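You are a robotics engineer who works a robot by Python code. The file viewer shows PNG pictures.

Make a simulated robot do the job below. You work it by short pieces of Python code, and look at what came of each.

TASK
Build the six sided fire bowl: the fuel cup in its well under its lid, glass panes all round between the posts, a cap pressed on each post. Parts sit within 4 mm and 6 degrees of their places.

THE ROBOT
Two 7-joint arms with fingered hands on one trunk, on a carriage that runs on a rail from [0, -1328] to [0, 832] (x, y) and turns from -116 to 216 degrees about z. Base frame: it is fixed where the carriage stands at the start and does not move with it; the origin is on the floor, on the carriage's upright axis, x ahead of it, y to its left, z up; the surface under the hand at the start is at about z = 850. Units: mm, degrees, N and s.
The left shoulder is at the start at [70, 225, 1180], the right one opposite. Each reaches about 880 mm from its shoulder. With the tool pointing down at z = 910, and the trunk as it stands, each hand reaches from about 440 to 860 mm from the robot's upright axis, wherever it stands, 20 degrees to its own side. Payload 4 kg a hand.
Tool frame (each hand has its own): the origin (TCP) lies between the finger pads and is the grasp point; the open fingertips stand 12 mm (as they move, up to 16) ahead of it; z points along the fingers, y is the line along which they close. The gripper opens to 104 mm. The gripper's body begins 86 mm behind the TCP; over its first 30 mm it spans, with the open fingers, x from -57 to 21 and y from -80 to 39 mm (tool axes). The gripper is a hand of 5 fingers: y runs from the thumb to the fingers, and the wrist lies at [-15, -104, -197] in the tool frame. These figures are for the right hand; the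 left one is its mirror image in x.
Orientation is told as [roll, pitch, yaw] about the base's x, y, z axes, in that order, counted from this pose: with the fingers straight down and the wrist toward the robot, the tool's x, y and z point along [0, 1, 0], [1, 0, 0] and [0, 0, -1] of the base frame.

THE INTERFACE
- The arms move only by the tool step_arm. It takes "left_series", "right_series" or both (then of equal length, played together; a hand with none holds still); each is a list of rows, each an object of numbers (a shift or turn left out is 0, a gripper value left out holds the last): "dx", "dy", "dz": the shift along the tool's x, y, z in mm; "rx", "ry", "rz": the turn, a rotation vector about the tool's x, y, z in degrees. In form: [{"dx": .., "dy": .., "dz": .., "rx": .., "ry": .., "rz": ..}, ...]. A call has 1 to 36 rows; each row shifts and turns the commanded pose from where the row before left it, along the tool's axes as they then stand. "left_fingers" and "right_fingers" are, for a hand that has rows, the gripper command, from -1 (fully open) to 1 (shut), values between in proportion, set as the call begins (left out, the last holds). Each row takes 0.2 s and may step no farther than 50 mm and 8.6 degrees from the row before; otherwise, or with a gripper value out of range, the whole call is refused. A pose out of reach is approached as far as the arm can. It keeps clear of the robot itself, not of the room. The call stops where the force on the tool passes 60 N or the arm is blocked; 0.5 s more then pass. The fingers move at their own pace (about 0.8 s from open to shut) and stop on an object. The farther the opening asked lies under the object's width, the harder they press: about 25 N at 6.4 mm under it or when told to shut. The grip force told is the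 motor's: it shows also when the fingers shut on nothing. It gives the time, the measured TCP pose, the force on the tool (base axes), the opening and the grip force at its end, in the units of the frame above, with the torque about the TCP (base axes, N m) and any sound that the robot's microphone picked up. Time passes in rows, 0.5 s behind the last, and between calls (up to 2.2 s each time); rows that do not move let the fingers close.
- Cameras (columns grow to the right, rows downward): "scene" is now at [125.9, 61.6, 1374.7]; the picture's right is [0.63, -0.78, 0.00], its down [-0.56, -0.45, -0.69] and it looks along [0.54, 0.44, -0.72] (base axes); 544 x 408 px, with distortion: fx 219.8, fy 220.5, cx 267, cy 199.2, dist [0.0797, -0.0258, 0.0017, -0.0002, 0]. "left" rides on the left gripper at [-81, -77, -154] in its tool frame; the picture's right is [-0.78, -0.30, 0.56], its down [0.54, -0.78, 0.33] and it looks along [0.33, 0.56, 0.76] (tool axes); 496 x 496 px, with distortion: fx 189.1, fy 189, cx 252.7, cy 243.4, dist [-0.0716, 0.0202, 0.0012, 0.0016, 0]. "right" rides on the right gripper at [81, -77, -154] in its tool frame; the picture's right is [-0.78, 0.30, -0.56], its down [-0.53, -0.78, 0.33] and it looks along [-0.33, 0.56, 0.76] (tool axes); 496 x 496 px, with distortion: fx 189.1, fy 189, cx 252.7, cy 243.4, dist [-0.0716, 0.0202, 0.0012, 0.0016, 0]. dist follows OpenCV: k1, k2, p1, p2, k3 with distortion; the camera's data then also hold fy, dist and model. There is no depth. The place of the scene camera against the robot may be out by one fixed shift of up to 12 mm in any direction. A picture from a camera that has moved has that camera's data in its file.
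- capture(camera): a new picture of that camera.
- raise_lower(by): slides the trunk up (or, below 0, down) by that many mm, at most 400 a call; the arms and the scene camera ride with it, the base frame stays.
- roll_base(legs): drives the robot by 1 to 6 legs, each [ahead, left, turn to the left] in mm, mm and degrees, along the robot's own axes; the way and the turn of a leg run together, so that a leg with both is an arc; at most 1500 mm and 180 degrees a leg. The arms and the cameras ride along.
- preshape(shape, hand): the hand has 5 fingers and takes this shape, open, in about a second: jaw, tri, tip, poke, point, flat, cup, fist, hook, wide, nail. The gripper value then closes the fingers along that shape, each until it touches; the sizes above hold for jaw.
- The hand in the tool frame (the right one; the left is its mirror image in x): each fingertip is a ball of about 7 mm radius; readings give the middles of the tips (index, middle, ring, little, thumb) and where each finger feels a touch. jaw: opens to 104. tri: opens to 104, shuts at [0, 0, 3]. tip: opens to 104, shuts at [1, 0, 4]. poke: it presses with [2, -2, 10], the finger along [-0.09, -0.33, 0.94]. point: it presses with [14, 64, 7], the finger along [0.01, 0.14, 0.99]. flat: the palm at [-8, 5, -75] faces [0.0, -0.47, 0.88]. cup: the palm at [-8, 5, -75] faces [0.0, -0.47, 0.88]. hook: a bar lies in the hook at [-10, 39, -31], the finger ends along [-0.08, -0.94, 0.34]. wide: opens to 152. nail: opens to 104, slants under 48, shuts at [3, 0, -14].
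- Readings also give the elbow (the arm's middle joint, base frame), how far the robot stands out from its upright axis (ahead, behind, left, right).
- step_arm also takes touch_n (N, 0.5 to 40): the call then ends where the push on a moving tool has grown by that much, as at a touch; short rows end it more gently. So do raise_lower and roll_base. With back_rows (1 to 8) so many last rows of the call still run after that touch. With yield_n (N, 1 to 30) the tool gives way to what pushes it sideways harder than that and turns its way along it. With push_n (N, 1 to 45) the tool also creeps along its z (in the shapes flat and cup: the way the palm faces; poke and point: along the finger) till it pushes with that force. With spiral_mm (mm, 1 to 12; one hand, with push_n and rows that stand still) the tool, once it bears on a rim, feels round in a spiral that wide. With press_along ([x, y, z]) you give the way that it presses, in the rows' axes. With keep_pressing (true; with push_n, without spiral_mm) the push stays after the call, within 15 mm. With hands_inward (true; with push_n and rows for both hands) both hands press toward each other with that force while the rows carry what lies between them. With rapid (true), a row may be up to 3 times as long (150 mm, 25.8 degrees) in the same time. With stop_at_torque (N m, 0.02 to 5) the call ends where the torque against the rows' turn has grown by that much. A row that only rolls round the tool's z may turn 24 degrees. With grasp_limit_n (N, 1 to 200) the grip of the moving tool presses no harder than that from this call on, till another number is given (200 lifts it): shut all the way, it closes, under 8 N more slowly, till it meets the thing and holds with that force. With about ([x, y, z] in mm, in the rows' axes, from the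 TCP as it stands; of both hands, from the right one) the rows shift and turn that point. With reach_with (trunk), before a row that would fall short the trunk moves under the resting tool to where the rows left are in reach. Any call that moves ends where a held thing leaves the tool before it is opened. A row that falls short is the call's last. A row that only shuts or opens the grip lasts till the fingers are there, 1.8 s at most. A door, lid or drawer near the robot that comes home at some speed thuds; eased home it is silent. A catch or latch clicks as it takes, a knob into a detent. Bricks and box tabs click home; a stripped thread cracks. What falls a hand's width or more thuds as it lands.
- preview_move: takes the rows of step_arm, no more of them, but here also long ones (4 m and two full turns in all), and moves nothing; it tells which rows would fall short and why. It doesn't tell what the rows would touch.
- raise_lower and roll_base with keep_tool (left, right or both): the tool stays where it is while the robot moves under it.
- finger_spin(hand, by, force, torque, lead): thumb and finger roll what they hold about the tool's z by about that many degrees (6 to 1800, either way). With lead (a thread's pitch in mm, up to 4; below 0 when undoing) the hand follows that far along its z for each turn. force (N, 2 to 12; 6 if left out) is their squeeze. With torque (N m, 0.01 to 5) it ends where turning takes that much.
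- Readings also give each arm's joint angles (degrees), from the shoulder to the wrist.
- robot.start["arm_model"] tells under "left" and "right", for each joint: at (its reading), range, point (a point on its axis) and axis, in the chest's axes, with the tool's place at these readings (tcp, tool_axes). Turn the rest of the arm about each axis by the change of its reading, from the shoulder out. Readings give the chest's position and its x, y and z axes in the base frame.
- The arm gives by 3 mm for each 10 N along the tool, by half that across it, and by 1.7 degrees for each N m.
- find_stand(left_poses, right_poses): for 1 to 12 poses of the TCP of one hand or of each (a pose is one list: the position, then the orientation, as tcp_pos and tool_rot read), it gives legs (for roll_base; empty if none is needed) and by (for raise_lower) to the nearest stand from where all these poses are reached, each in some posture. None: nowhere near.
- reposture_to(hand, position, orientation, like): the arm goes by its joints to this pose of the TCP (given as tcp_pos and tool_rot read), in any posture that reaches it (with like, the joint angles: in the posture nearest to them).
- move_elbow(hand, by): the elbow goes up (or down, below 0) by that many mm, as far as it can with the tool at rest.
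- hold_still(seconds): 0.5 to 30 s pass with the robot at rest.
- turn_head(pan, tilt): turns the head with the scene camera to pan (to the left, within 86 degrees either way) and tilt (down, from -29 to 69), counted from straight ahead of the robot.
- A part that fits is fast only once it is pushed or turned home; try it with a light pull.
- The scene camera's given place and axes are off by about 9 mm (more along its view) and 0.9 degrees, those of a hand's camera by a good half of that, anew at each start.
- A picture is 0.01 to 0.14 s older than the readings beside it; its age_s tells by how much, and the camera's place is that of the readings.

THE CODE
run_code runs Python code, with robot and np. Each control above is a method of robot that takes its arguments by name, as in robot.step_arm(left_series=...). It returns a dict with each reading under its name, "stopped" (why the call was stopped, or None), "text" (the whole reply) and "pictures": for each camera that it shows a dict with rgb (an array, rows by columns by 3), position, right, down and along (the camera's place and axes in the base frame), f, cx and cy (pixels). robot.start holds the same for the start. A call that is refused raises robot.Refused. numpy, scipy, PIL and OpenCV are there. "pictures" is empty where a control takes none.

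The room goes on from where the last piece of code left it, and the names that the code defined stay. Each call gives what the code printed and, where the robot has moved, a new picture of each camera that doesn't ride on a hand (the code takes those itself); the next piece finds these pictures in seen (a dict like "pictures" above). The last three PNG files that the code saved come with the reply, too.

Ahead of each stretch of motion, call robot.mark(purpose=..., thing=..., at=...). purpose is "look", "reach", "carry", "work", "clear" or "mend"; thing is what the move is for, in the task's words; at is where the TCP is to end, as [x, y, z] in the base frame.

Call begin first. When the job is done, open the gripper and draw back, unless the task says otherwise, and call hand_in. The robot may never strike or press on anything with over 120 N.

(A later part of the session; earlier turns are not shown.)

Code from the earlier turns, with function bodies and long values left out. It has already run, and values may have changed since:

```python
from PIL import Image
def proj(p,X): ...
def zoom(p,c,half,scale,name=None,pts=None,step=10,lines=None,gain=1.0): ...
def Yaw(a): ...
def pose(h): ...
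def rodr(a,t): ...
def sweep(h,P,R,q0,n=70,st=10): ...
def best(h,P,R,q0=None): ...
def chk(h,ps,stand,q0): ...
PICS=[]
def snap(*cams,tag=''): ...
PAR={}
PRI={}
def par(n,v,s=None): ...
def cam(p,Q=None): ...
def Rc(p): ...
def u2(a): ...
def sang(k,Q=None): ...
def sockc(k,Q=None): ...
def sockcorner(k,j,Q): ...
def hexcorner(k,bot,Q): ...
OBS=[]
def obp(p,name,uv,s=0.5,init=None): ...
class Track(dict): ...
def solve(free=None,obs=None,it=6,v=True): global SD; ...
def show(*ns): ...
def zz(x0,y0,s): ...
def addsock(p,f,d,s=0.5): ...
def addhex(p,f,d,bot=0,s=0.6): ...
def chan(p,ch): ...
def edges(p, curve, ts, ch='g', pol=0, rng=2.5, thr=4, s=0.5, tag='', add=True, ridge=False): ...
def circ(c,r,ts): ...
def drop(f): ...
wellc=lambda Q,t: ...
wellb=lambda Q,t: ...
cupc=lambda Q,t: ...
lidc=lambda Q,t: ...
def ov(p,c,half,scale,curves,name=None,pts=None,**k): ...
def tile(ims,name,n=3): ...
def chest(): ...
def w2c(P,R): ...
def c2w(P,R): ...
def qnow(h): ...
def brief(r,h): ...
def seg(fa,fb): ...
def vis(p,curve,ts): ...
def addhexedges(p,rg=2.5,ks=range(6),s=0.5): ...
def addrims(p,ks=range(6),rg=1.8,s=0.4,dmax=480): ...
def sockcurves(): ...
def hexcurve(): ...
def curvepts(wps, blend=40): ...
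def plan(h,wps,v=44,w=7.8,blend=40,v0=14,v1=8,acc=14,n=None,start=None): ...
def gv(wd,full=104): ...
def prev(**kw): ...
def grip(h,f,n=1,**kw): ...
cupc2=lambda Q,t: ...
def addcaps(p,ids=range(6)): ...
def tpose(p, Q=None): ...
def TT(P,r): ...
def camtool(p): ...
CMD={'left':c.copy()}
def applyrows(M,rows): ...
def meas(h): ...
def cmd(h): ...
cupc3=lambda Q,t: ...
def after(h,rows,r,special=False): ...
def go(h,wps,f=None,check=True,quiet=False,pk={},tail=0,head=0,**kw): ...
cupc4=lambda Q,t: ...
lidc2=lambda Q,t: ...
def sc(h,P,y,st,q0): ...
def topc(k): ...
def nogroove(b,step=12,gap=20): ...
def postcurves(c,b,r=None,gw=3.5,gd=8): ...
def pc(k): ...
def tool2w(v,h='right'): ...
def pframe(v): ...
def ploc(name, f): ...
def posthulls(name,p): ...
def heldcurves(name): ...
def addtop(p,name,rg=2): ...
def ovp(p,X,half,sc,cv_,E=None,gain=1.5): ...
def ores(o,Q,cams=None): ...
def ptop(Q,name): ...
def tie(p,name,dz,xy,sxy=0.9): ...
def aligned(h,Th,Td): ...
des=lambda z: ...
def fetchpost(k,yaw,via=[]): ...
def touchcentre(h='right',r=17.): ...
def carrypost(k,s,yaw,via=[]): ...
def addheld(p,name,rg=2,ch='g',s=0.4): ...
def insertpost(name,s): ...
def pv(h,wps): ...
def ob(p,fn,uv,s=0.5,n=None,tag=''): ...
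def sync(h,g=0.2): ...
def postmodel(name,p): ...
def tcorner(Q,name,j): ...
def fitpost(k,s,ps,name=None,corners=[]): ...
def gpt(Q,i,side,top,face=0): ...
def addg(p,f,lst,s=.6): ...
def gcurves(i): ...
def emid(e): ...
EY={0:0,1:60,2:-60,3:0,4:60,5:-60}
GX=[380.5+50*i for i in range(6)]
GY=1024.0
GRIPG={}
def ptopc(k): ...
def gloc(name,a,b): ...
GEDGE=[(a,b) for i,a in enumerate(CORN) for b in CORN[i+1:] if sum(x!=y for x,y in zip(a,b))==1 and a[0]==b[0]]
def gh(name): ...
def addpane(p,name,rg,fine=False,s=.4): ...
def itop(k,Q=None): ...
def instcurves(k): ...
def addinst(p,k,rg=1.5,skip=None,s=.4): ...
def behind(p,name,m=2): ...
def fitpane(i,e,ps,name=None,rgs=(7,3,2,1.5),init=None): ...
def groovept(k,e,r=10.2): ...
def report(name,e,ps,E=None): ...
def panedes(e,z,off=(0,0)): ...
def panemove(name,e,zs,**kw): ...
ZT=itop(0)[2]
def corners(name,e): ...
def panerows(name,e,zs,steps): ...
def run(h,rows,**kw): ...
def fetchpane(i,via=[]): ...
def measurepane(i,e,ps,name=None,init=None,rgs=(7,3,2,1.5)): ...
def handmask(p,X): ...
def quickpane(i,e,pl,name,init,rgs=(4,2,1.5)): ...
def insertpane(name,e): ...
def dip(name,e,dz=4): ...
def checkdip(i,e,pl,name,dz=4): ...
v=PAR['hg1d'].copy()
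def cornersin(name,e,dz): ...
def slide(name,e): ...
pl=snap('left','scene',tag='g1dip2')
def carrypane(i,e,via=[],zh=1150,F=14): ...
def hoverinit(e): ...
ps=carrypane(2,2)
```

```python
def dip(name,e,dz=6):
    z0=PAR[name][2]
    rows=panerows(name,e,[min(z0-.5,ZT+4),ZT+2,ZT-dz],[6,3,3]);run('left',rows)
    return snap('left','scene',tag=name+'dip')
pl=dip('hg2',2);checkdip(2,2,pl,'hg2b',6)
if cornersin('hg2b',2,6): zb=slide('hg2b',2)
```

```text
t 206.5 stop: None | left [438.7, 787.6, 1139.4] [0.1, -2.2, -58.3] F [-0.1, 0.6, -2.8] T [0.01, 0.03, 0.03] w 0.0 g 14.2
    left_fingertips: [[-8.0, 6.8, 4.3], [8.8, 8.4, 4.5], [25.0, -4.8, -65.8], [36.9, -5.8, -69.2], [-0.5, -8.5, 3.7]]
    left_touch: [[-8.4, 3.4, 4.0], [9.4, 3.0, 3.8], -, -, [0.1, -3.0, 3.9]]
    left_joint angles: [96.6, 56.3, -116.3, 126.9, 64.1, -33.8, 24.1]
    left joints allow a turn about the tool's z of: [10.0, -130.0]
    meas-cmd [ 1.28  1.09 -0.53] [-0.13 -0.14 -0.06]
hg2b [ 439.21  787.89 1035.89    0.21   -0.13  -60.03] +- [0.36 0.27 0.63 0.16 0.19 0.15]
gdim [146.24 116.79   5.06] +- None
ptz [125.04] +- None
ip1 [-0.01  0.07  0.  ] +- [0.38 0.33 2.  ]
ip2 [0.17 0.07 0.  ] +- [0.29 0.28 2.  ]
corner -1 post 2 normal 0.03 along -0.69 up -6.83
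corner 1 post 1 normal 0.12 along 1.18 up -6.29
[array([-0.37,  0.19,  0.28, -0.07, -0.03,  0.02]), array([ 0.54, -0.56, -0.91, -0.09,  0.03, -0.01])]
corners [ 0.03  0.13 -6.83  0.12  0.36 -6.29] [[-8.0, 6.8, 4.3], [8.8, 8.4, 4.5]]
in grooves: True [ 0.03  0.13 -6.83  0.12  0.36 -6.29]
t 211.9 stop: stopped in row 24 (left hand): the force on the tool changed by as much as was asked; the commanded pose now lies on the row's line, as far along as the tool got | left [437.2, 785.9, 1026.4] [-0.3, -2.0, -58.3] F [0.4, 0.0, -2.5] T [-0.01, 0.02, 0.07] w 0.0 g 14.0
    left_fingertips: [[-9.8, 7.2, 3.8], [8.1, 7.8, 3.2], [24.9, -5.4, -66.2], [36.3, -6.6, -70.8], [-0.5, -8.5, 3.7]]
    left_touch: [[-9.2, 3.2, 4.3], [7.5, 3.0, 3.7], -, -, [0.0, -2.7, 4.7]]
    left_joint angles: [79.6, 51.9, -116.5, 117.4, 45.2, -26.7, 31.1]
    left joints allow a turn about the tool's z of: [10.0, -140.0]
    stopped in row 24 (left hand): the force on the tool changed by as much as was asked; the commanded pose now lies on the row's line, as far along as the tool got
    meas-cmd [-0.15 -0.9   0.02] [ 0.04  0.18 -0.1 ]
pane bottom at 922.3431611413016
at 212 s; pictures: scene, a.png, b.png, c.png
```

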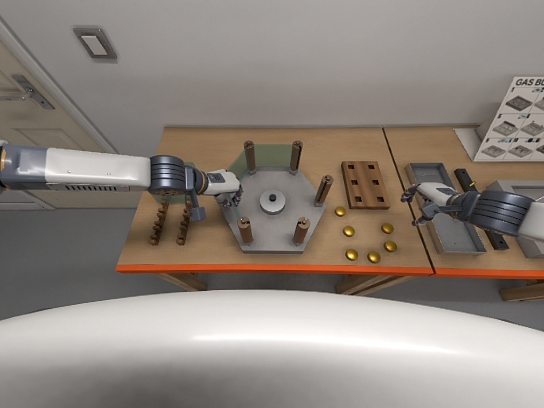

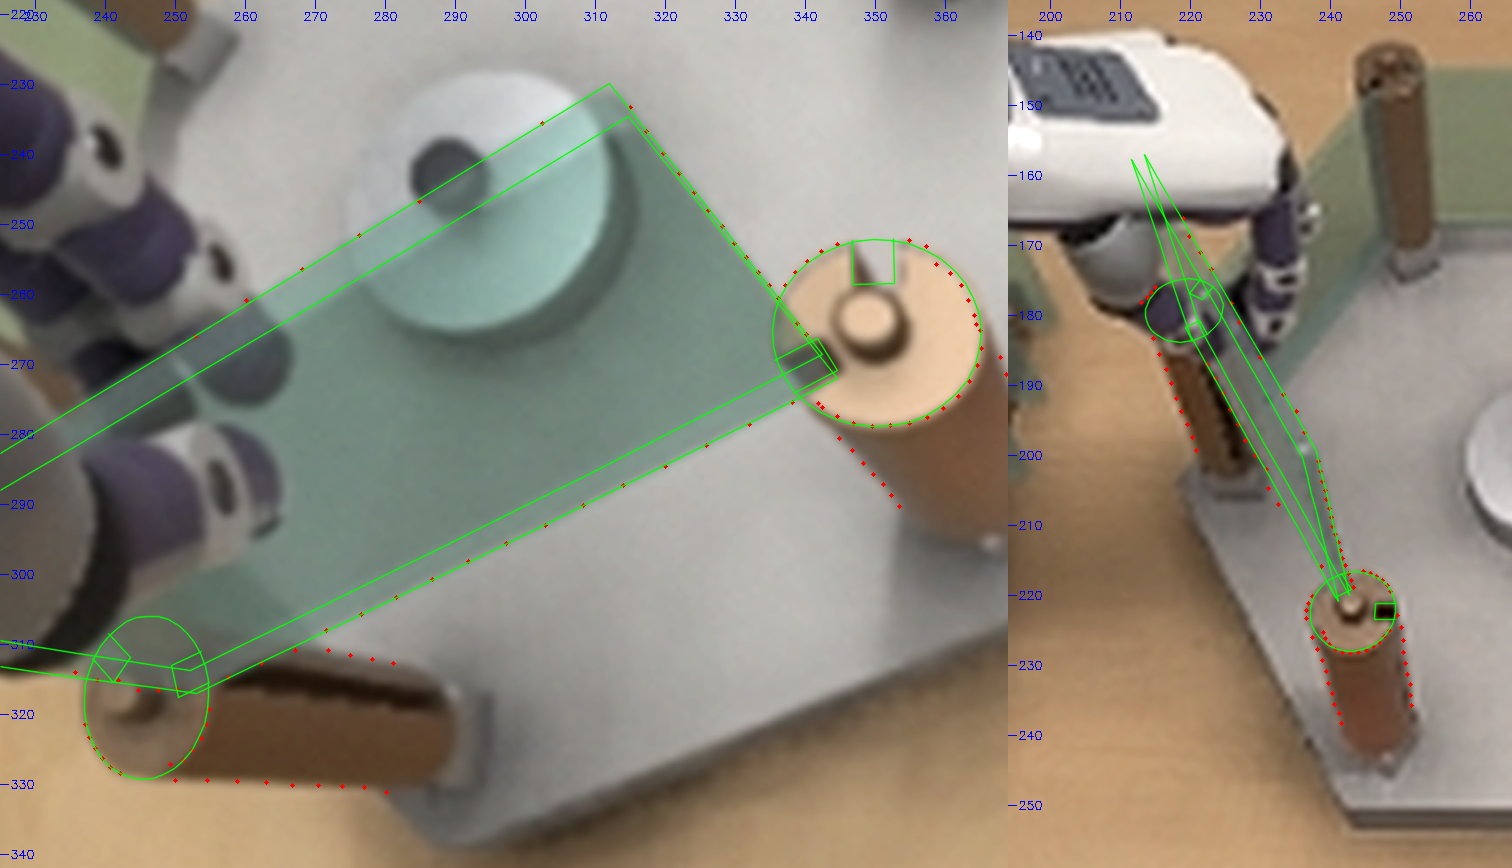

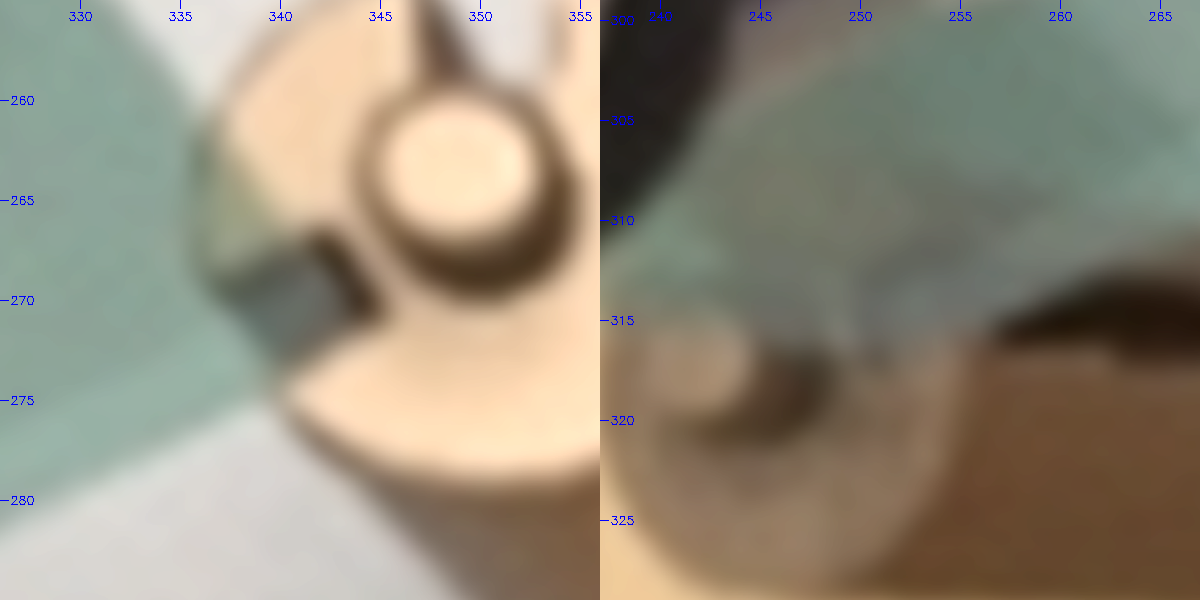

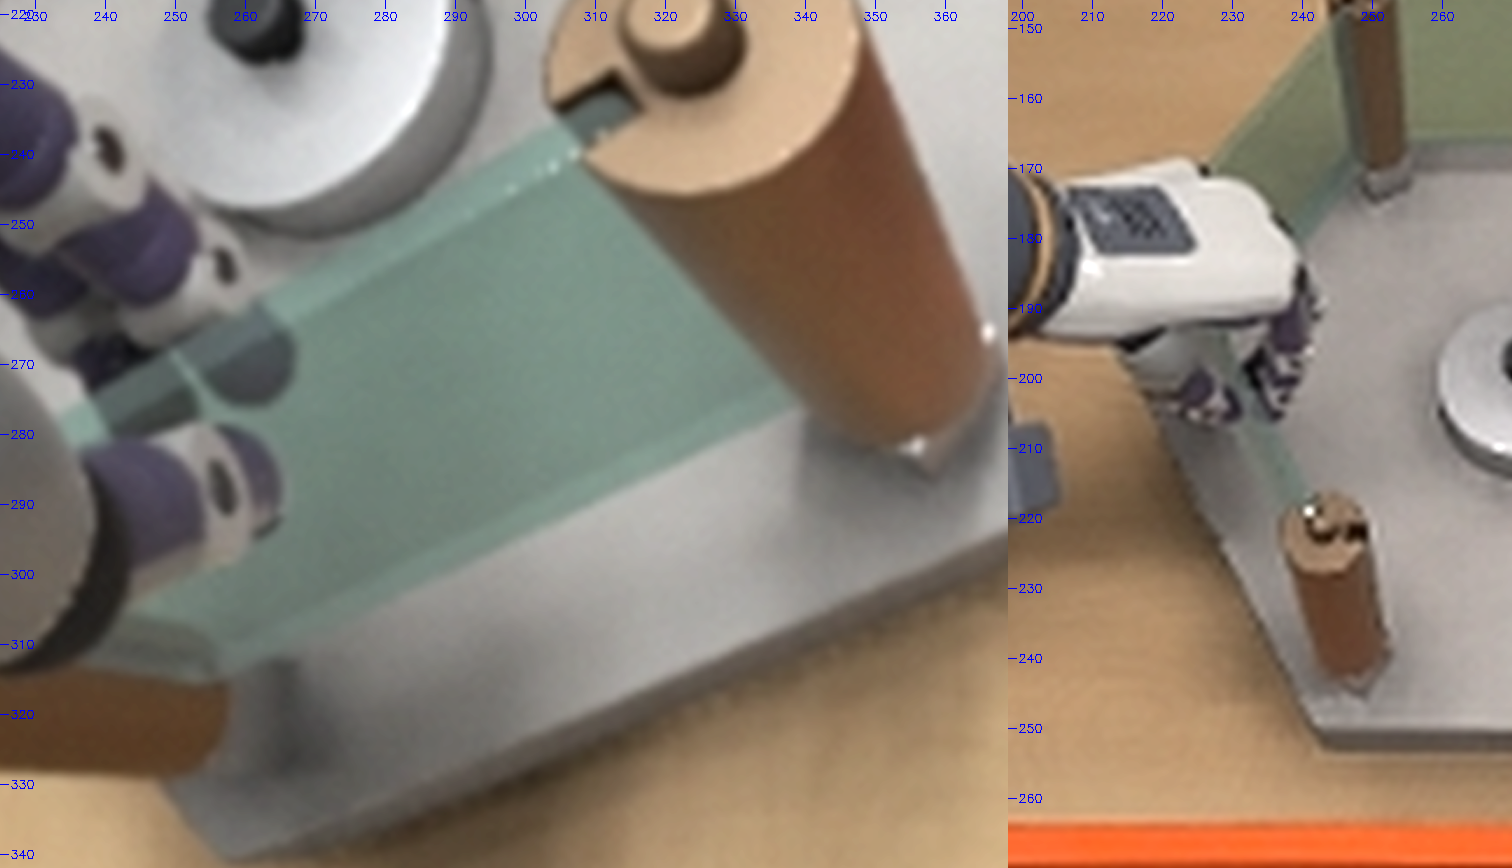

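```python
import inspect
print(pose('left'),pose('right'))
```

```text
(array([ 437.2,  785.9, 1026.4]), array([[ 0.85,  0.53,  0.01],
       [ 0.53, -0.85, -0.03],
       [-0.01,  0.03, -1.  ]])) (array([ 420.5,  269.6, 1019.5]), array([[ 0.,  1.,  0.],
       [ 1., -0.,  0.],
       [ 0.,  0., -1.]]))
at 212 s; pictures: none, as the robot has not moved
```

```python
print(EY)
p=fetchpane(3)
print(pose('left'))
m=emid(3)+1.3*u2(EY[3]);Rt=rodr(u2(EY[3]+90),np.radians(-3))@Yaw(EY[3])
print(pv('left',[([GX[3],GY,1185],0),([480,850,1185],0),([m[0],m[1],1185],Rt),([m[0],m[1],1150],Rt),([m[0],m[1],1026],Rt)]))
```

```text
{0: 0, 1: 60, 2: -60, 3: 0, 4: 60, 5: -60}
t 217.5 stop: None | left [529.9, 1025.4, 957.8] [-0.2, -0.3, 0.0] F [0.4, -0.7, -0.3] T [0.02, -0.01, -0.01] w 26.5 g 0.0
    left_fingertips: [[-8.7, 19.9, 3.9], [7.9, 20.0, 2.8], [24.5, -6.6, -55.2], [35.2, -8.0, -62.0], [0.2, -20.7, 3.3]]
    left_joint angles: [69.4, 63.9, -111.8, 98.1, 23.1, -33.0, 80.5]
    left joints allow a turn about the tool's z of: [30.0, -150.0]
    meas-cmd [-0.6  1.4 -1.2] [-0.2 -0.3 -0. ]
(array([ 529.9, 1025.4,  957.8]), array([[ 0.  ,  1.  ,  0.01],
       [ 1.  , -0.  , -0.  ],
       [-0.  ,  0.01, -1.  ]]))
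every row is in reach
True
at 218 s; pictures: scene, b.png
```

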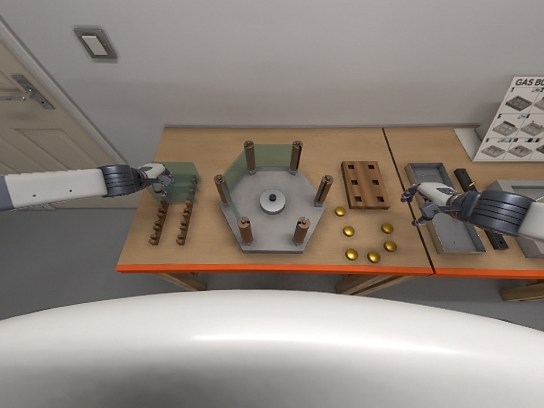

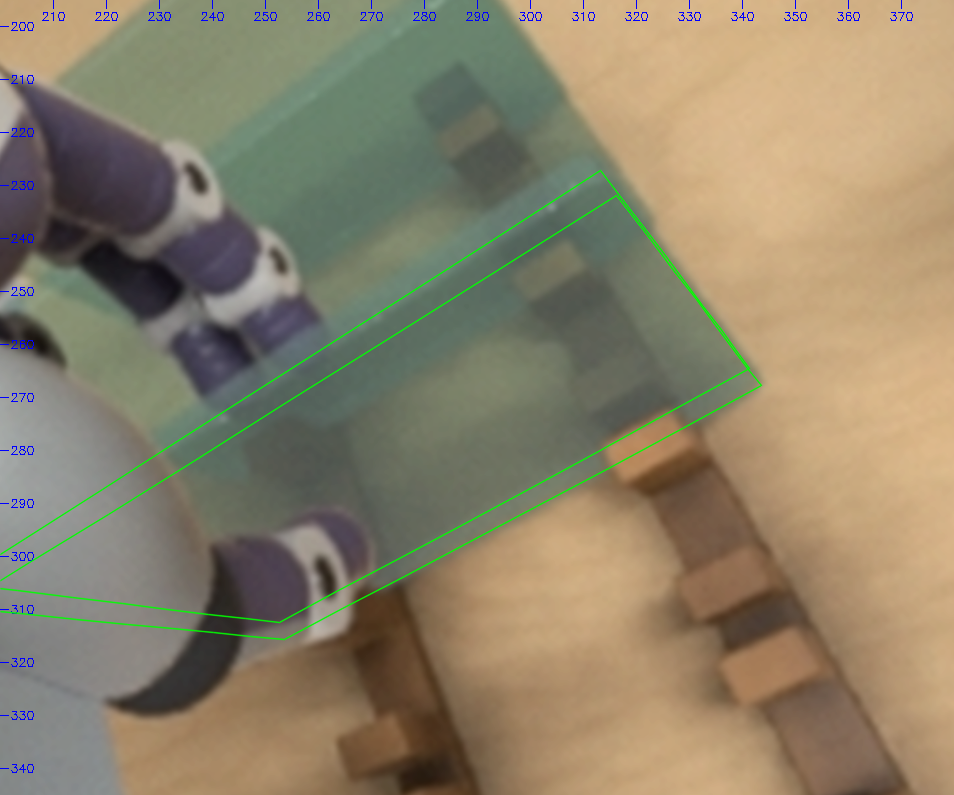

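```python
ps=carrypane(3,3,via=[([480,850,1185],0)])
measurepane(3,3,ps,init=hoverinit(3))
```

```text
t 219.1 stop: None | left [530.2, 1025.2, 958.3] [-0.2, -0.3, 0.1] F [0.5, 0.5, 0.9] T [-0.01, -0.03, 0.02] w 0.8 g 13.9
    left_mean force: [0.15, 0.14, 0.44]
    left_fingertips: [[-9.0, 5.8, 5.1], [8.8, 6.9, 3.8], [25.9, -7.6, -55.7], [35.4, -7.4, -63.0], [0.0, -9.9, 3.5]]
    left_touch: [[-9.3, 1.0, 5.3], [9.4, 1.2, 4.2], -, -, [0.1, -5.5, 3.4]]
    left_joint angles: [69.5, 63.9, -111.7, 98.2, 23.1, -33.0, 80.5]
    left joints allow a turn about the tool's z of: [30.0, -150.0]
t 223.4 stop: None | left [367.7, 664.4, 1150.6] [0.1, -3.0, 0.0] F [-0.2, -0.1, -2.3] T [0.0, 0.02, -0.01] w 0.0 g 14.1
    left_fingertips: [[-9.3, 4.4, 5.1], [8.9, 7.2, 3.2], [25.3, -4.4, -65.8], [37.5, -5.6, -70.8], [0.0, -9.9, 3.5]]
    left_touch: [[-8.3, 1.4, 3.8], [9.6, 2.1, 3.8], -, -, [-0.7, -5.2, 2.6]]
    left_joint angles: [90.9, 11.8, -108.1, 133.6, 45.3, -99.7, 124.9]
    left joints allow a turn about the tool's z of: [90.0, -50.0]
    meas-cmd [-1.01  0.3   0.6 ] [0.1  0.   0.01]
hg3 [ 364.5   666.74 1056.75    1.63   -1.46   -3.53] +- [0.35 0.31 0.89 0.18 0.15 0.21]
gdim [146.24 116.79   5.06] +- None
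ptz [125.04] +- None
ip2 [-0.04 -0.6   0.  ] +- [0.35 0.36 2.  ]
ip3 [0.01 0.06 0.  ] +- [0.31 0.28 2.  ]
corner -1 post 3 normal -7.36 along 1.89 up 12.10
corner 1 post 2 normal 1.57 along 3.93 up 16.48
[array([ 0.79,  1.38, -0.74, -0.08,  0.09, -0.04]), array([-0.35, -1.5 , -0.1 , -0.02, -0.03, -0.02])]
corners [-7.36  2.71 12.1   1.57  3.11 16.48] [[-9.3, 4.4, 5.1], [8.9, 7.2, 3.2]]
at 223 s; pictures: scene, a.png
```

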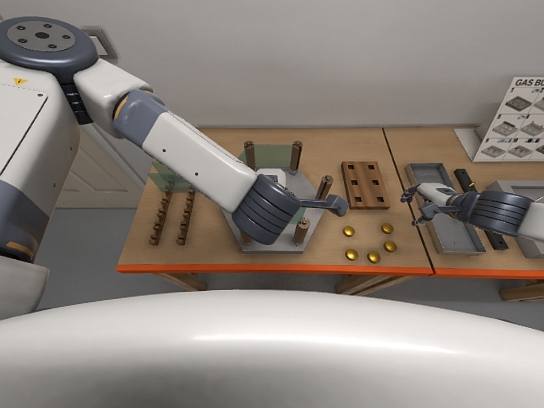

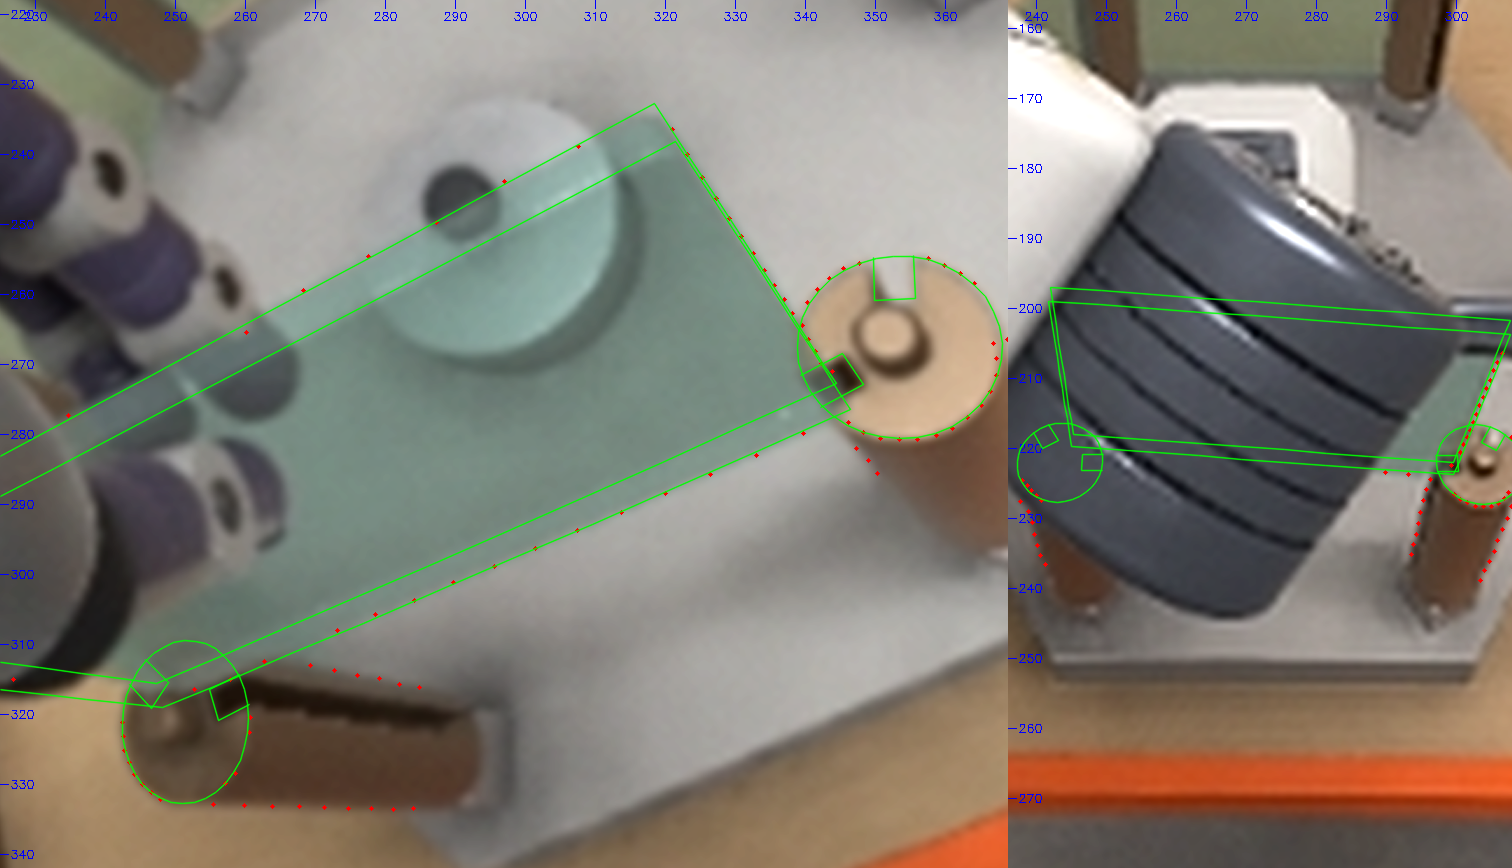

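```python
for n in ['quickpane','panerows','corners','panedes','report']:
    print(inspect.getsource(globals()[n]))
ps2=snap('left','scene',tag='hoverg3x')
measurepane(3,3,[ps2[0]],name='hg3x',init=list(PAR['hg3']),rgs=(3,2,1.5))
```

```text
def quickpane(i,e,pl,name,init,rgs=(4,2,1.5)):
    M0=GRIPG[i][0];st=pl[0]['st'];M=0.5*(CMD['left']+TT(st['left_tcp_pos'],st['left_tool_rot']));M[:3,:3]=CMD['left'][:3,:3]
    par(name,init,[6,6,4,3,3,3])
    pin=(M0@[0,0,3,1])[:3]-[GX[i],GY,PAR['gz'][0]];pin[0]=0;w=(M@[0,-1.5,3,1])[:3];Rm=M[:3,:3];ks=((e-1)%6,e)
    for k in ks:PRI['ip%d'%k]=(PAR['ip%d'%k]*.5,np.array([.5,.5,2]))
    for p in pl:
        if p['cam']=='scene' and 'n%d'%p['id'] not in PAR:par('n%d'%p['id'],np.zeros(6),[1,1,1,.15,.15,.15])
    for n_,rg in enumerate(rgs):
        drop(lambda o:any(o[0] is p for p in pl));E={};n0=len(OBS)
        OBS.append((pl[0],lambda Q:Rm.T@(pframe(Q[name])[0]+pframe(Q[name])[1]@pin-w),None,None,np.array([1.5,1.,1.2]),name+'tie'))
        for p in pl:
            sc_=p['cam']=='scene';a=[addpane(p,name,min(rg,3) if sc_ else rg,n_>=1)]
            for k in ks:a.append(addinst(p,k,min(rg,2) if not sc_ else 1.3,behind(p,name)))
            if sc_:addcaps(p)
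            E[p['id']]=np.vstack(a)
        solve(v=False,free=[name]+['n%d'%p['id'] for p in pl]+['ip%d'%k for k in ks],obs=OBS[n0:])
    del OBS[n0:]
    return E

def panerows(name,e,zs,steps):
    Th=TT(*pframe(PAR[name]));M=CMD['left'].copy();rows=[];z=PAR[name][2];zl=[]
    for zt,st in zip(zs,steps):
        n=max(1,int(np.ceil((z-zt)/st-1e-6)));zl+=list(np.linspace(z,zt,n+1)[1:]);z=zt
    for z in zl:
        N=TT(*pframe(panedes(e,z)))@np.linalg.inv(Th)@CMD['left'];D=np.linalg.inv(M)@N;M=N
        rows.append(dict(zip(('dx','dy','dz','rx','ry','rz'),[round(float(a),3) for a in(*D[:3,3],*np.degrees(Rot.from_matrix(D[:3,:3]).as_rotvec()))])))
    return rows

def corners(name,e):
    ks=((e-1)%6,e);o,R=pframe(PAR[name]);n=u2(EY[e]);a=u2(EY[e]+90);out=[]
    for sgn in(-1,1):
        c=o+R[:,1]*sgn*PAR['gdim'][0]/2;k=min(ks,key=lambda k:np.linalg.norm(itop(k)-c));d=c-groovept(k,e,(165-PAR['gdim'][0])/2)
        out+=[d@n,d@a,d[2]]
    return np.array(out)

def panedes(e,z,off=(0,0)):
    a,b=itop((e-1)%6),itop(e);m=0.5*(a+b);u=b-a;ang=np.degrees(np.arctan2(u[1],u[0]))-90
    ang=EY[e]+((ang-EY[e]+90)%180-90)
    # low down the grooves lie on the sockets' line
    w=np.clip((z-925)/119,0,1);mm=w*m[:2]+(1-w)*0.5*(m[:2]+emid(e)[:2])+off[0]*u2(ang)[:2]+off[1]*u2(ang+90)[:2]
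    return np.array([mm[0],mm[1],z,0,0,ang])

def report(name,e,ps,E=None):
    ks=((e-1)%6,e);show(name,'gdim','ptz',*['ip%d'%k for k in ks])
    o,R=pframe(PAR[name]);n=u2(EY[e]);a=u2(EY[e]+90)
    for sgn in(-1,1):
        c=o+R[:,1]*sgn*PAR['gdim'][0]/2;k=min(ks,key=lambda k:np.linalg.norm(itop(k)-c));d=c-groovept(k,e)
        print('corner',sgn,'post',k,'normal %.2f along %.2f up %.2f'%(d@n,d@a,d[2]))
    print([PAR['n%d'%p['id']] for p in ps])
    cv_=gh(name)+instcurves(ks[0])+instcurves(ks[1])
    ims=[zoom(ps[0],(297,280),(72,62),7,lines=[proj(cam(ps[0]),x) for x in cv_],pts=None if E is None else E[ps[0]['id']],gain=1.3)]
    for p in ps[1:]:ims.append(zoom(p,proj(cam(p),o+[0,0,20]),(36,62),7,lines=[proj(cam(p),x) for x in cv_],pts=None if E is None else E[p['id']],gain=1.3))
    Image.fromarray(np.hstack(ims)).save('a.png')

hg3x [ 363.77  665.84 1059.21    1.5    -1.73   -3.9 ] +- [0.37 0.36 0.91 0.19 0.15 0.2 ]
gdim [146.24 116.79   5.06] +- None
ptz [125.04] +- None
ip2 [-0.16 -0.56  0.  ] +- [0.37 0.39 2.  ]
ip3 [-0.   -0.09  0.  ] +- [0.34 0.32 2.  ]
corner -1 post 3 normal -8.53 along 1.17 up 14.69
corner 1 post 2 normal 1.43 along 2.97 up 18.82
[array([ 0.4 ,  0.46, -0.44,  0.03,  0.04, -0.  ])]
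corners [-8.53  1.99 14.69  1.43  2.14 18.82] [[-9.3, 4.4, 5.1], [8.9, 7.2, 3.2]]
at 223 s; pictures: a.png
```

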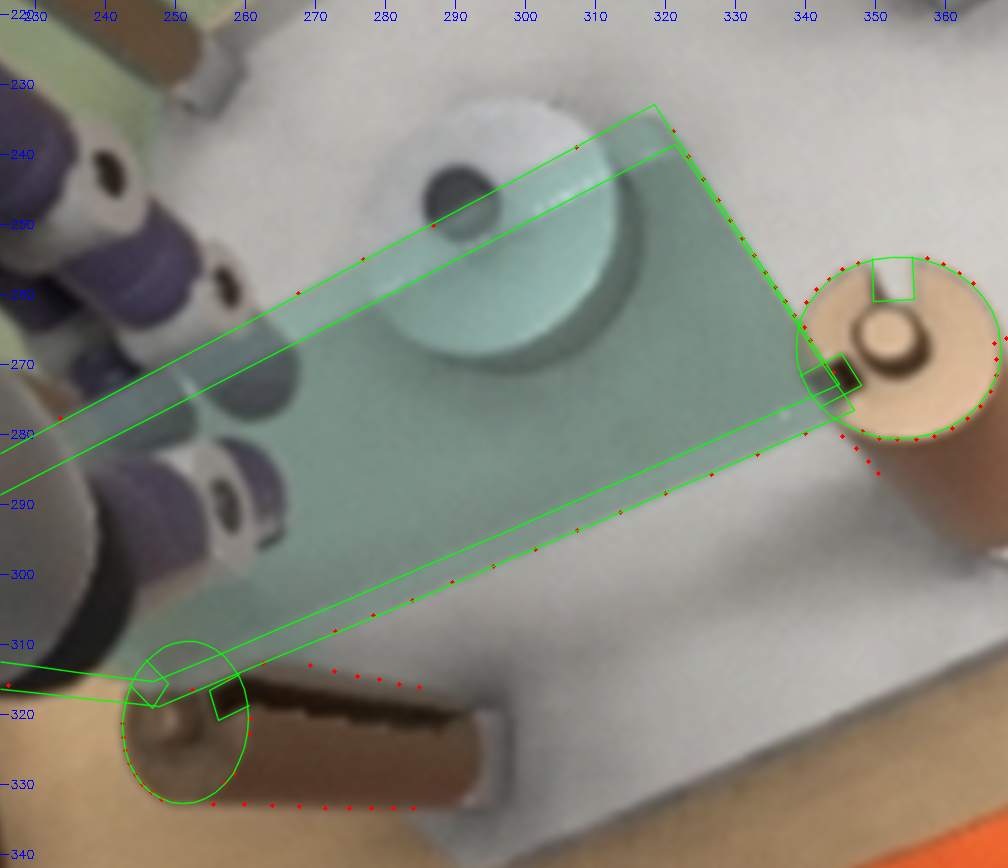

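```python
PAR['hg3']=0.5*(PAR['hg3']+PAR['hg3x'])
rows=panerows('hg3',3,[ZT+3],[5]);r=run('left',rows)
ps=snap('left','scene',tag='hg3c')
measurepane(3,3,[ps[0]],name='hg3c',init=panedes(3,ZT+3),rgs=(3,2,1.5))
```

```text
t 224.4 stop: None | left [375.0, 664.3, 1143.8] [-1.7, -1.6, 3.8] F [0.2, 1.6, 11.9] T [0.01, 0.01, 0.04] w 0.0 g 14.4
    left_fingertips: [[-8.7, 4.3, 3.6], [9.4, 6.7, 3.0], [25.3, -4.4, -65.8], [37.5, -5.6, -70.8], [1.7, -10.1, 3.0]]
    left_touch: [[-7.6, 0.0, 4.3], [9.0, 1.9, 2.8], -, -, [0.1, -5.3, 3.5]]
    left_joint angles: [89.2, 13.0, -107.5, 131.9, 45.2, -99.2, 126.4]
    left joints allow a turn about the tool's z of: [100.0, -50.0]
    meas-cmd [ 0.78 -0.31  5.83] [-0.14 -0.21 -0.01]
hg3c [ 373.11  663.35 1038.68    0.13   -3.57   -0.41] +- [0.42 0.34 1.16 0.2  0.27 0.21]
gdim [146.24 116.79   5.06] +- None
ptz [125.04] +- None
ip2 [-0.01 -0.5   0.  ] +- [0.37 0.39 2.  ]
ip3 [ 0.09 -0.31  0.  ] +- [0.33 0.3  2.  ]
corner -1 post 3 normal 5.13 along -1.29 up -3.97
corner 1 post 2 normal 6.18 along 0.61 up -3.58
[array([ 0.48,  0.38, -0.4 ,  0.01, -0.04, -0.04])]
corners [ 5.13 -0.47 -3.97  6.18 -0.21 -3.58] [[-8.7, 4.3, 3.6], [9.4, 6.7, 3.0]]
at 224 s; pictures: scene, a.png
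```

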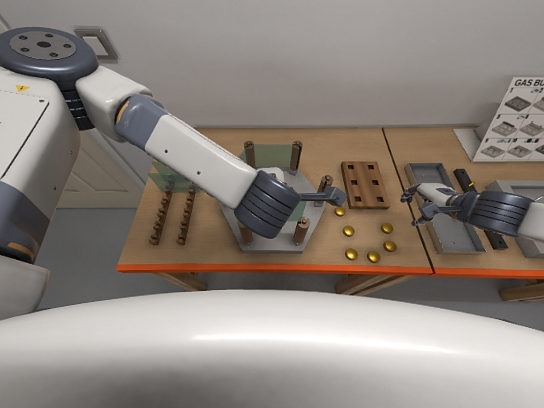

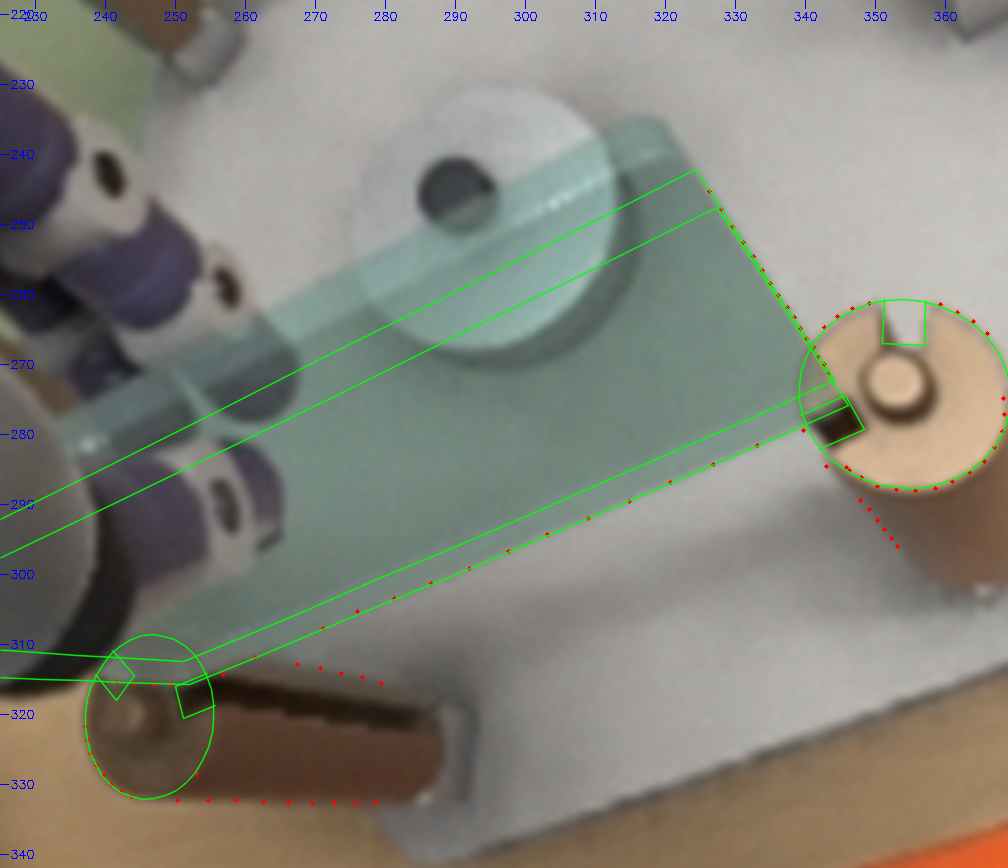

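```python
print([(p['id'],p['cam'],p['tag']) for p in PICS[-40:]])
def byt(tag,c='left'): return [p for p in PICS if p['tag']==tag and p['cam']==c][-1]
ims=[zoom(byt(t),(290,275),(75,62),5,gain=1.3) for t in ['gripg2','hoverg2','gripg3','hoverg3']]
Image.fromarray(np.vstack([np.hstack(ims[:2]),np.hstack(ims[2:])])).save('a.png')
print(PAR['gz'],PAR['hg2'],PAR['hg1'],PAR['hg0'] if 'hg0' in PAR else None)
for t in ['hoverg1','hoverg2','hoverg3']:
    print(t,byt(t)['st']['left_tcp_pos'],byt(t)['st']['left_fingertips'])
```

```text
[(84, 'left', ''), (85, 'left', ''), (86, 'scene', ''), (87, 'left', 'g0in'), (88, 'scene', 'g0in'), (89, 'left', 'preg1'), (90, 'scene', ''), (91, 'left', 'gripg1'), (92, 'left', 'hoverg1'), (93, 'scene', 'hoverg1'), (94, 'left', 'hover2g1'), (95, 'scene', 'hover2g1'), (96, 'left', 'hg1bin'), (97, 'scene', 'hg1bin'), (98, 'left', 'g1out'), (99, 'scene', 'g1out'), (100, 'left', 'hover3g1'), (101, 'scene', 'hover3g1'), (102, 'left', 'hg1edip'), (103, 'scene', 'hg1edip'), (104, 'left', 'g1dip2'), (105, 'scene', 'g1dip2'), (106, 'left', 'hg1gin'), (107, 'scene', 'hg1gin'), (108, 'left', 'preg2'), (109, 'left', 'gripg2'), (110, 'left', 'hoverg2'), (111, 'scene', 'hoverg2'), (112, 'left', 'hg2dip'), (113, 'scene', 'hg2dip'), (114, 'left', 'hg2bin'), (115, 'scene', 'hg2bin'), (116, 'left', 'preg3'), (117, 'left', 'gripg3'), (118, 'left', 'hoverg3'), (119, 'scene', 'hoverg3'), (120, 'left', 'hoverg3x'), (121, 'scene', 'hoverg3x'), (122, 'left', 'hg3c'), (123, 'scene', 'hg3c')]
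[855.1] [ 441.89  786.43 1047.03   -0.85   -0.41  -61.78] [ 577.56  784.23 1049.21   -1.76    2.93   59.4 ] [ 645.77  665.04 1052.6     0.77    3.31    3.07]
hoverg1 [582.2, 788.9, 1150.9] [[-7.8, 4.7, 3.9], [7.6, 5.2, 3.4], [25.1, -4.1, -64.8], [36.8, -4.8, -70.6], [-0.1, -9.7, 3.0]]
hoverg2 [439.5, 787.1, 1150.0] [[-8.0, 6.8, 4.3], [8.8, 8.4, 4.5], [25.0, -4.8, -65.8], [36.9, -5.8, -69.2], [-0.5, -8.5, 3.7]]
hoverg3 [367.7, 664.4, 1150.6] [[-9.3, 4.4, 5.1], [8.9, 7.2, 3.2], [25.3, -4.4, -65.8], [37.5, -5.6, -70.8], [0.0, -9.9, 3.5]]
at 224 s; pictures: a.png
```

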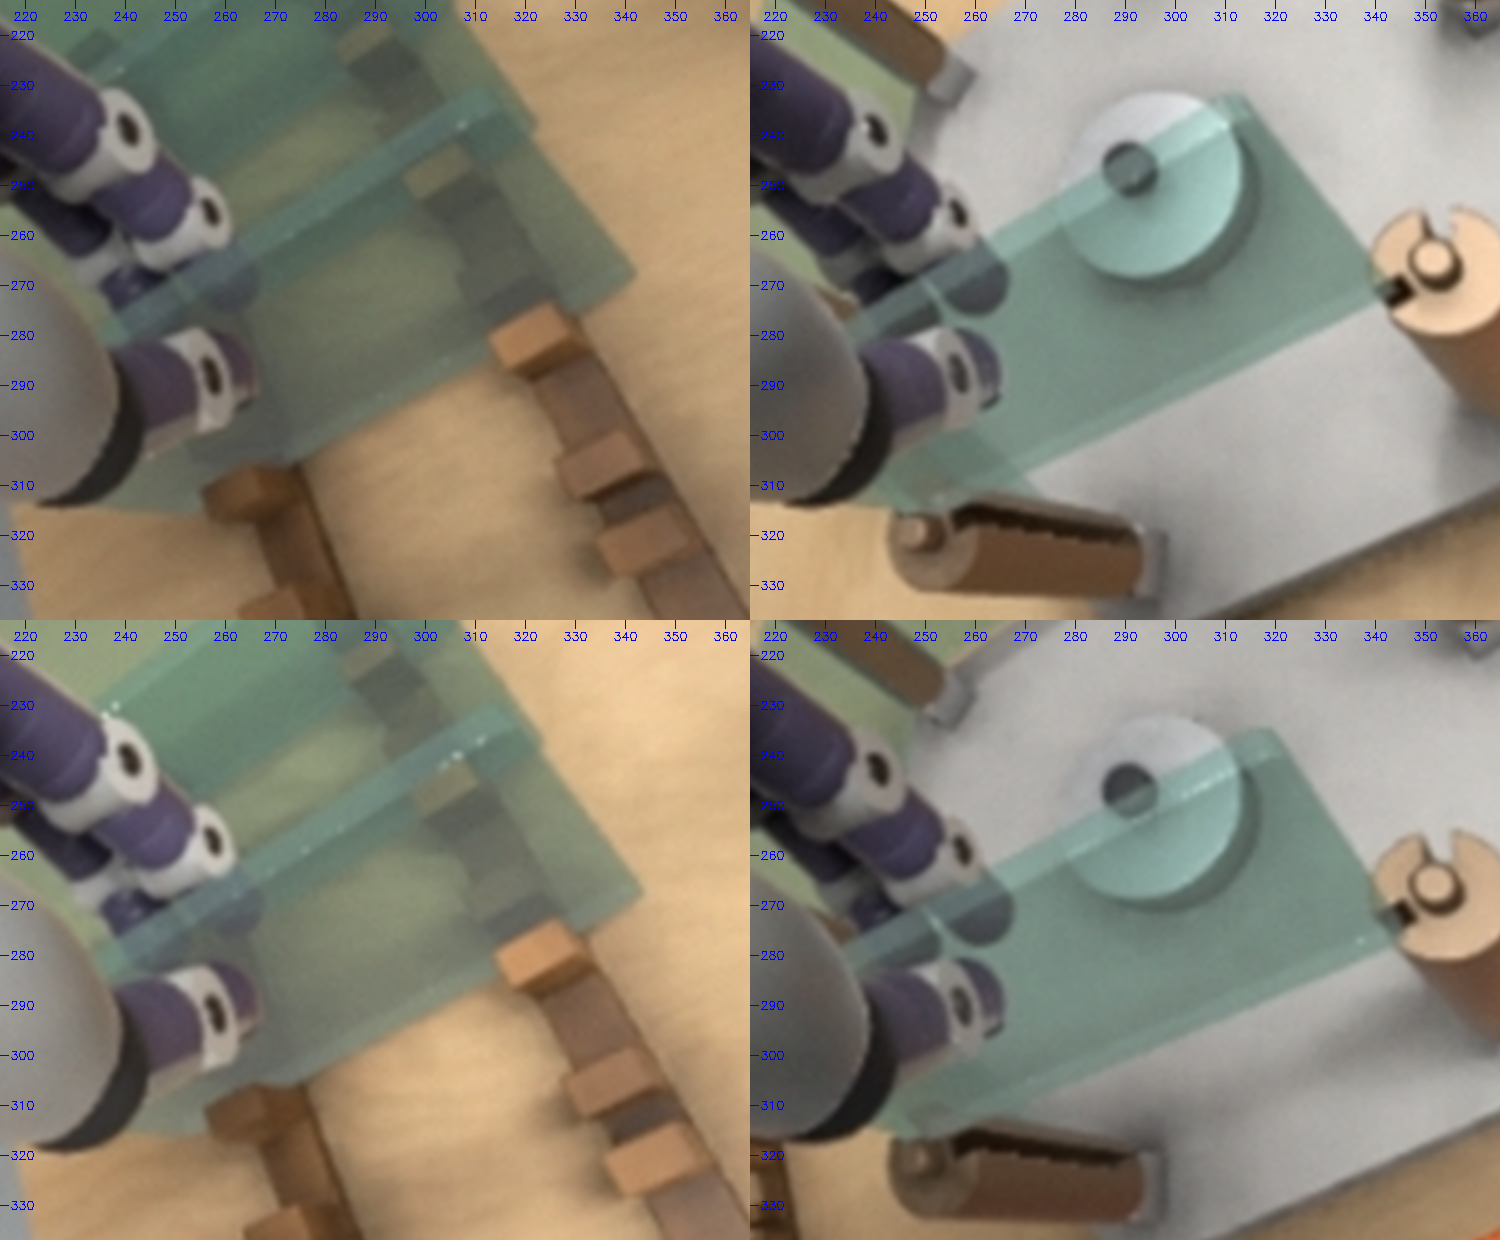

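```python
def fitz(e,pl,name,init,sig,rgs=(7,3,2,1.5),top=True,tie=None):
    par(name,init,sig);ks=((e-1)%6,e)
    for k in ks:PRI['ip%d'%k]=(PAR['ip%d'%k]*.5,np.array([.5,.5,2]))
    for p in pl:
        if p['cam']=='scene' and 'n%d'%p['id'] not in PAR:par('n%d'%p['id'],np.zeros(6),[1,1,1,.15,.15,.15])
    for n_,rg in enumerate(rgs):
        drop(lambda o:any(o[0] is p for p in pl));E={};n0=len(OBS)
        for p in pl:
            sc_=p['cam']=='scene';a=[addpane(p,name,min(rg,3) if sc_ else rg,n_>=1)]
            for k in ks:a.append(addinst(p,k,min(rg,2) if not sc_ else 1.3,behind(p,name)))
            if sc_:addcaps(p)
            E[p['id']]=np.vstack(a)
        solve(v=n_==len(rgs)-1,free=[name]+['n%d'%p['id'] for p in pl]+['ip%d'%k for k in ks],obs=OBS[n0:])
    del OBS[n0:]
    report(name,e,pl,E);print('corners',corners(name,e))
    st=pl[0]['st'];M=TT(st['left_tcp_pos'],st['left_tool_rot']);o,R=pframe(PAR[name]);Pn=np.linalg.inv(M)@TT(o,R)
    z=-Pn[2,3]/Pn[2,2] ;print('in hand: bottom mid',Pn[:3,3],'plane y at z=3.5:',(Pn[:3,3]+Pn[:3,2]*(3.5-Pn[2,3])/Pn[2,2])[1])
fitz(3,ps,'hg3c',[371,663.5,1043,0,-1.5,-.3],[6,6,.2,.2,3,3])
print(GEDGE,PAR['gdim'])
```

```text
rms 0.63 n 185
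hg3c [ 372.24  663.51 1042.96   -0.06   -3.15   -0.51] +- [0.3  0.29 0.2  0.13 0.21 0.18]
gdim [146.24 116.79   5.06] +- None
ptz [125.04] +- None
ip2 [ 0.07 -0.44  0.  ] +- [0.35 0.34 2.  ]
ip3 [ 0.21 -0.23  0.  ] +- [0.3  0.27 2.  ]
corner -1 post 3 normal 4.02 along -1.21 up 0.55
corner 1 post 2 normal 5.38 along 0.71 up 0.47
[array([ 0.71,  1.1 , -0.15, -0.1 , -0.02, -0.03]), array([-0.47, -1.57, -0.03, -0.  , -0.03, -0.05])]
corners [ 4.01 -0.39  0.55  5.38 -0.11  0.47]
in hand: bottom mid [  2.38  -5.62 100.69] plane y at z=3.5: -8.232499102917828
[((1, 1, 0), (1, 1, 1)), ((1, 1, 0), (1, -1, 0)), ((1, 1, 1), (1, -1, 1)), ((1, -1, 0), (1, -1, 1)), ((-1, 1, 0), (-1, 1, 1)), ((-1, 1, 0), (-1, -1, 0)), ((-1, 1, 1), (-1, -1, 1)), ((-1, -1, 0), (-1, -1, 1))] [146.24 116.79   5.06]
at 224 s; pictures: a.png
```

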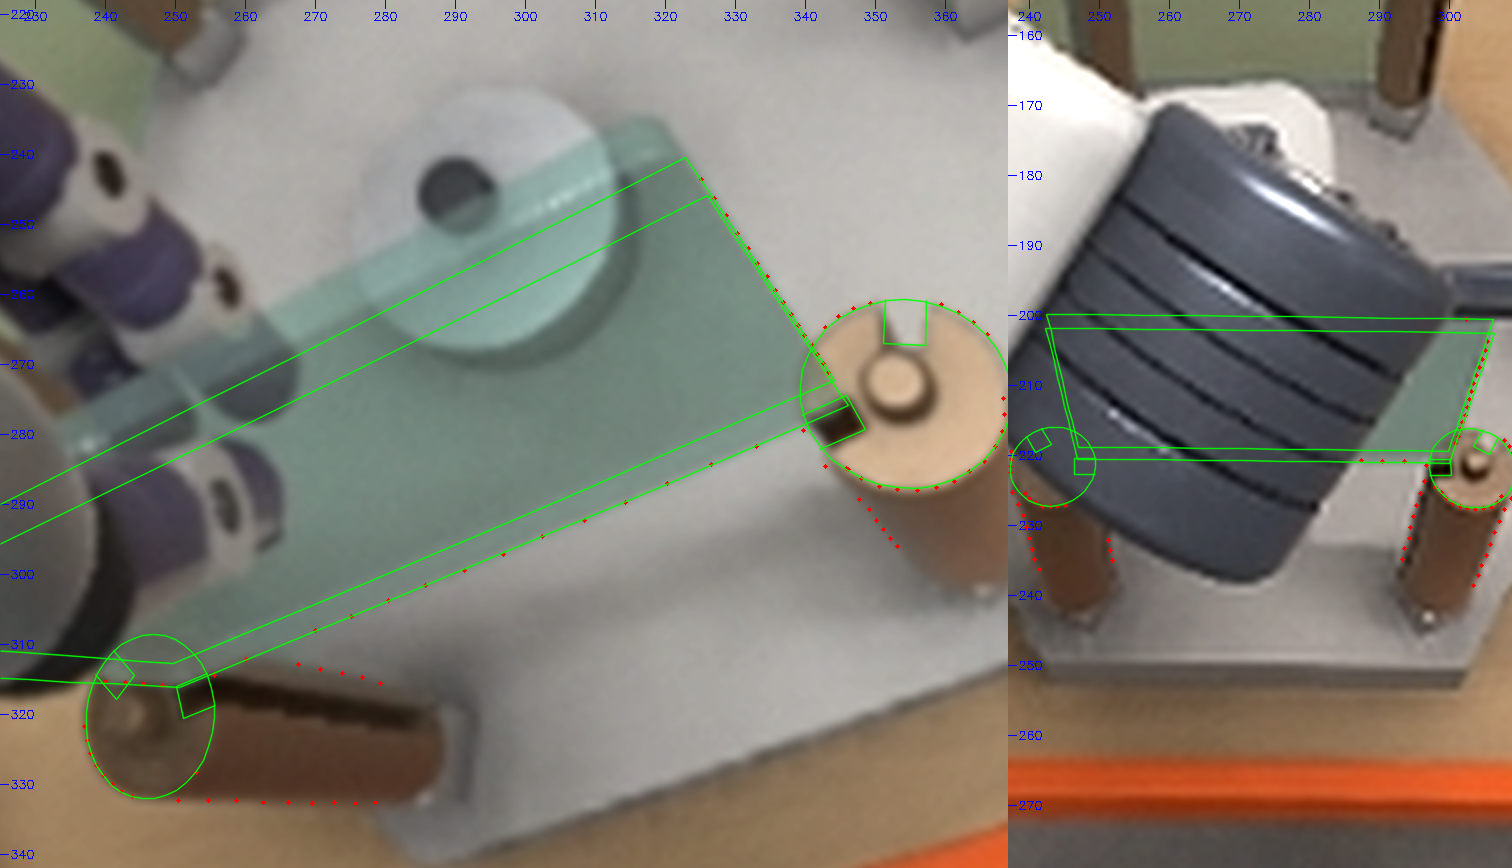

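```python
fitz(3,ps,'hg3c',[372.2,663.5,1043,0,.5,-.5],[6,6,.2,.2,3,3],rgs=(4,3,2,1.5))
```

```text
rms 0.56 n 190
hg3c [ 371.91  663.39 1043.05   -0.02    0.61   -0.5 ] +- [0.29 0.28 0.2  0.13 0.16 0.18]
gdim [146.24 116.79   5.06] +- None
ptz [125.04] +- None
ip2 [ 0.06 -0.49  0.  ] +- [0.35 0.33 2.  ]
ip3 [ 0.12 -0.29  0.  ] +- [0.3  0.27 2.  ]
corner -1 post 3 normal 3.77 along -1.26 up 0.64
corner 1 post 2 normal 5.05 along 0.64 up 0.56
[array([ 0.51,  0.36, -0.51,  0.02, -0.05, -0.04]), array([ 0.05, -0.5 , -0.31, -0.09, -0.  , -0.01])]
corners [ 3.77 -0.44  0.64  5.05 -0.18  0.56]
in hand: bottom mid [  2.29  -5.96 100.59] plane y at z=3.5: -2.207132791582597
at 224 s; pictures: a.png
```

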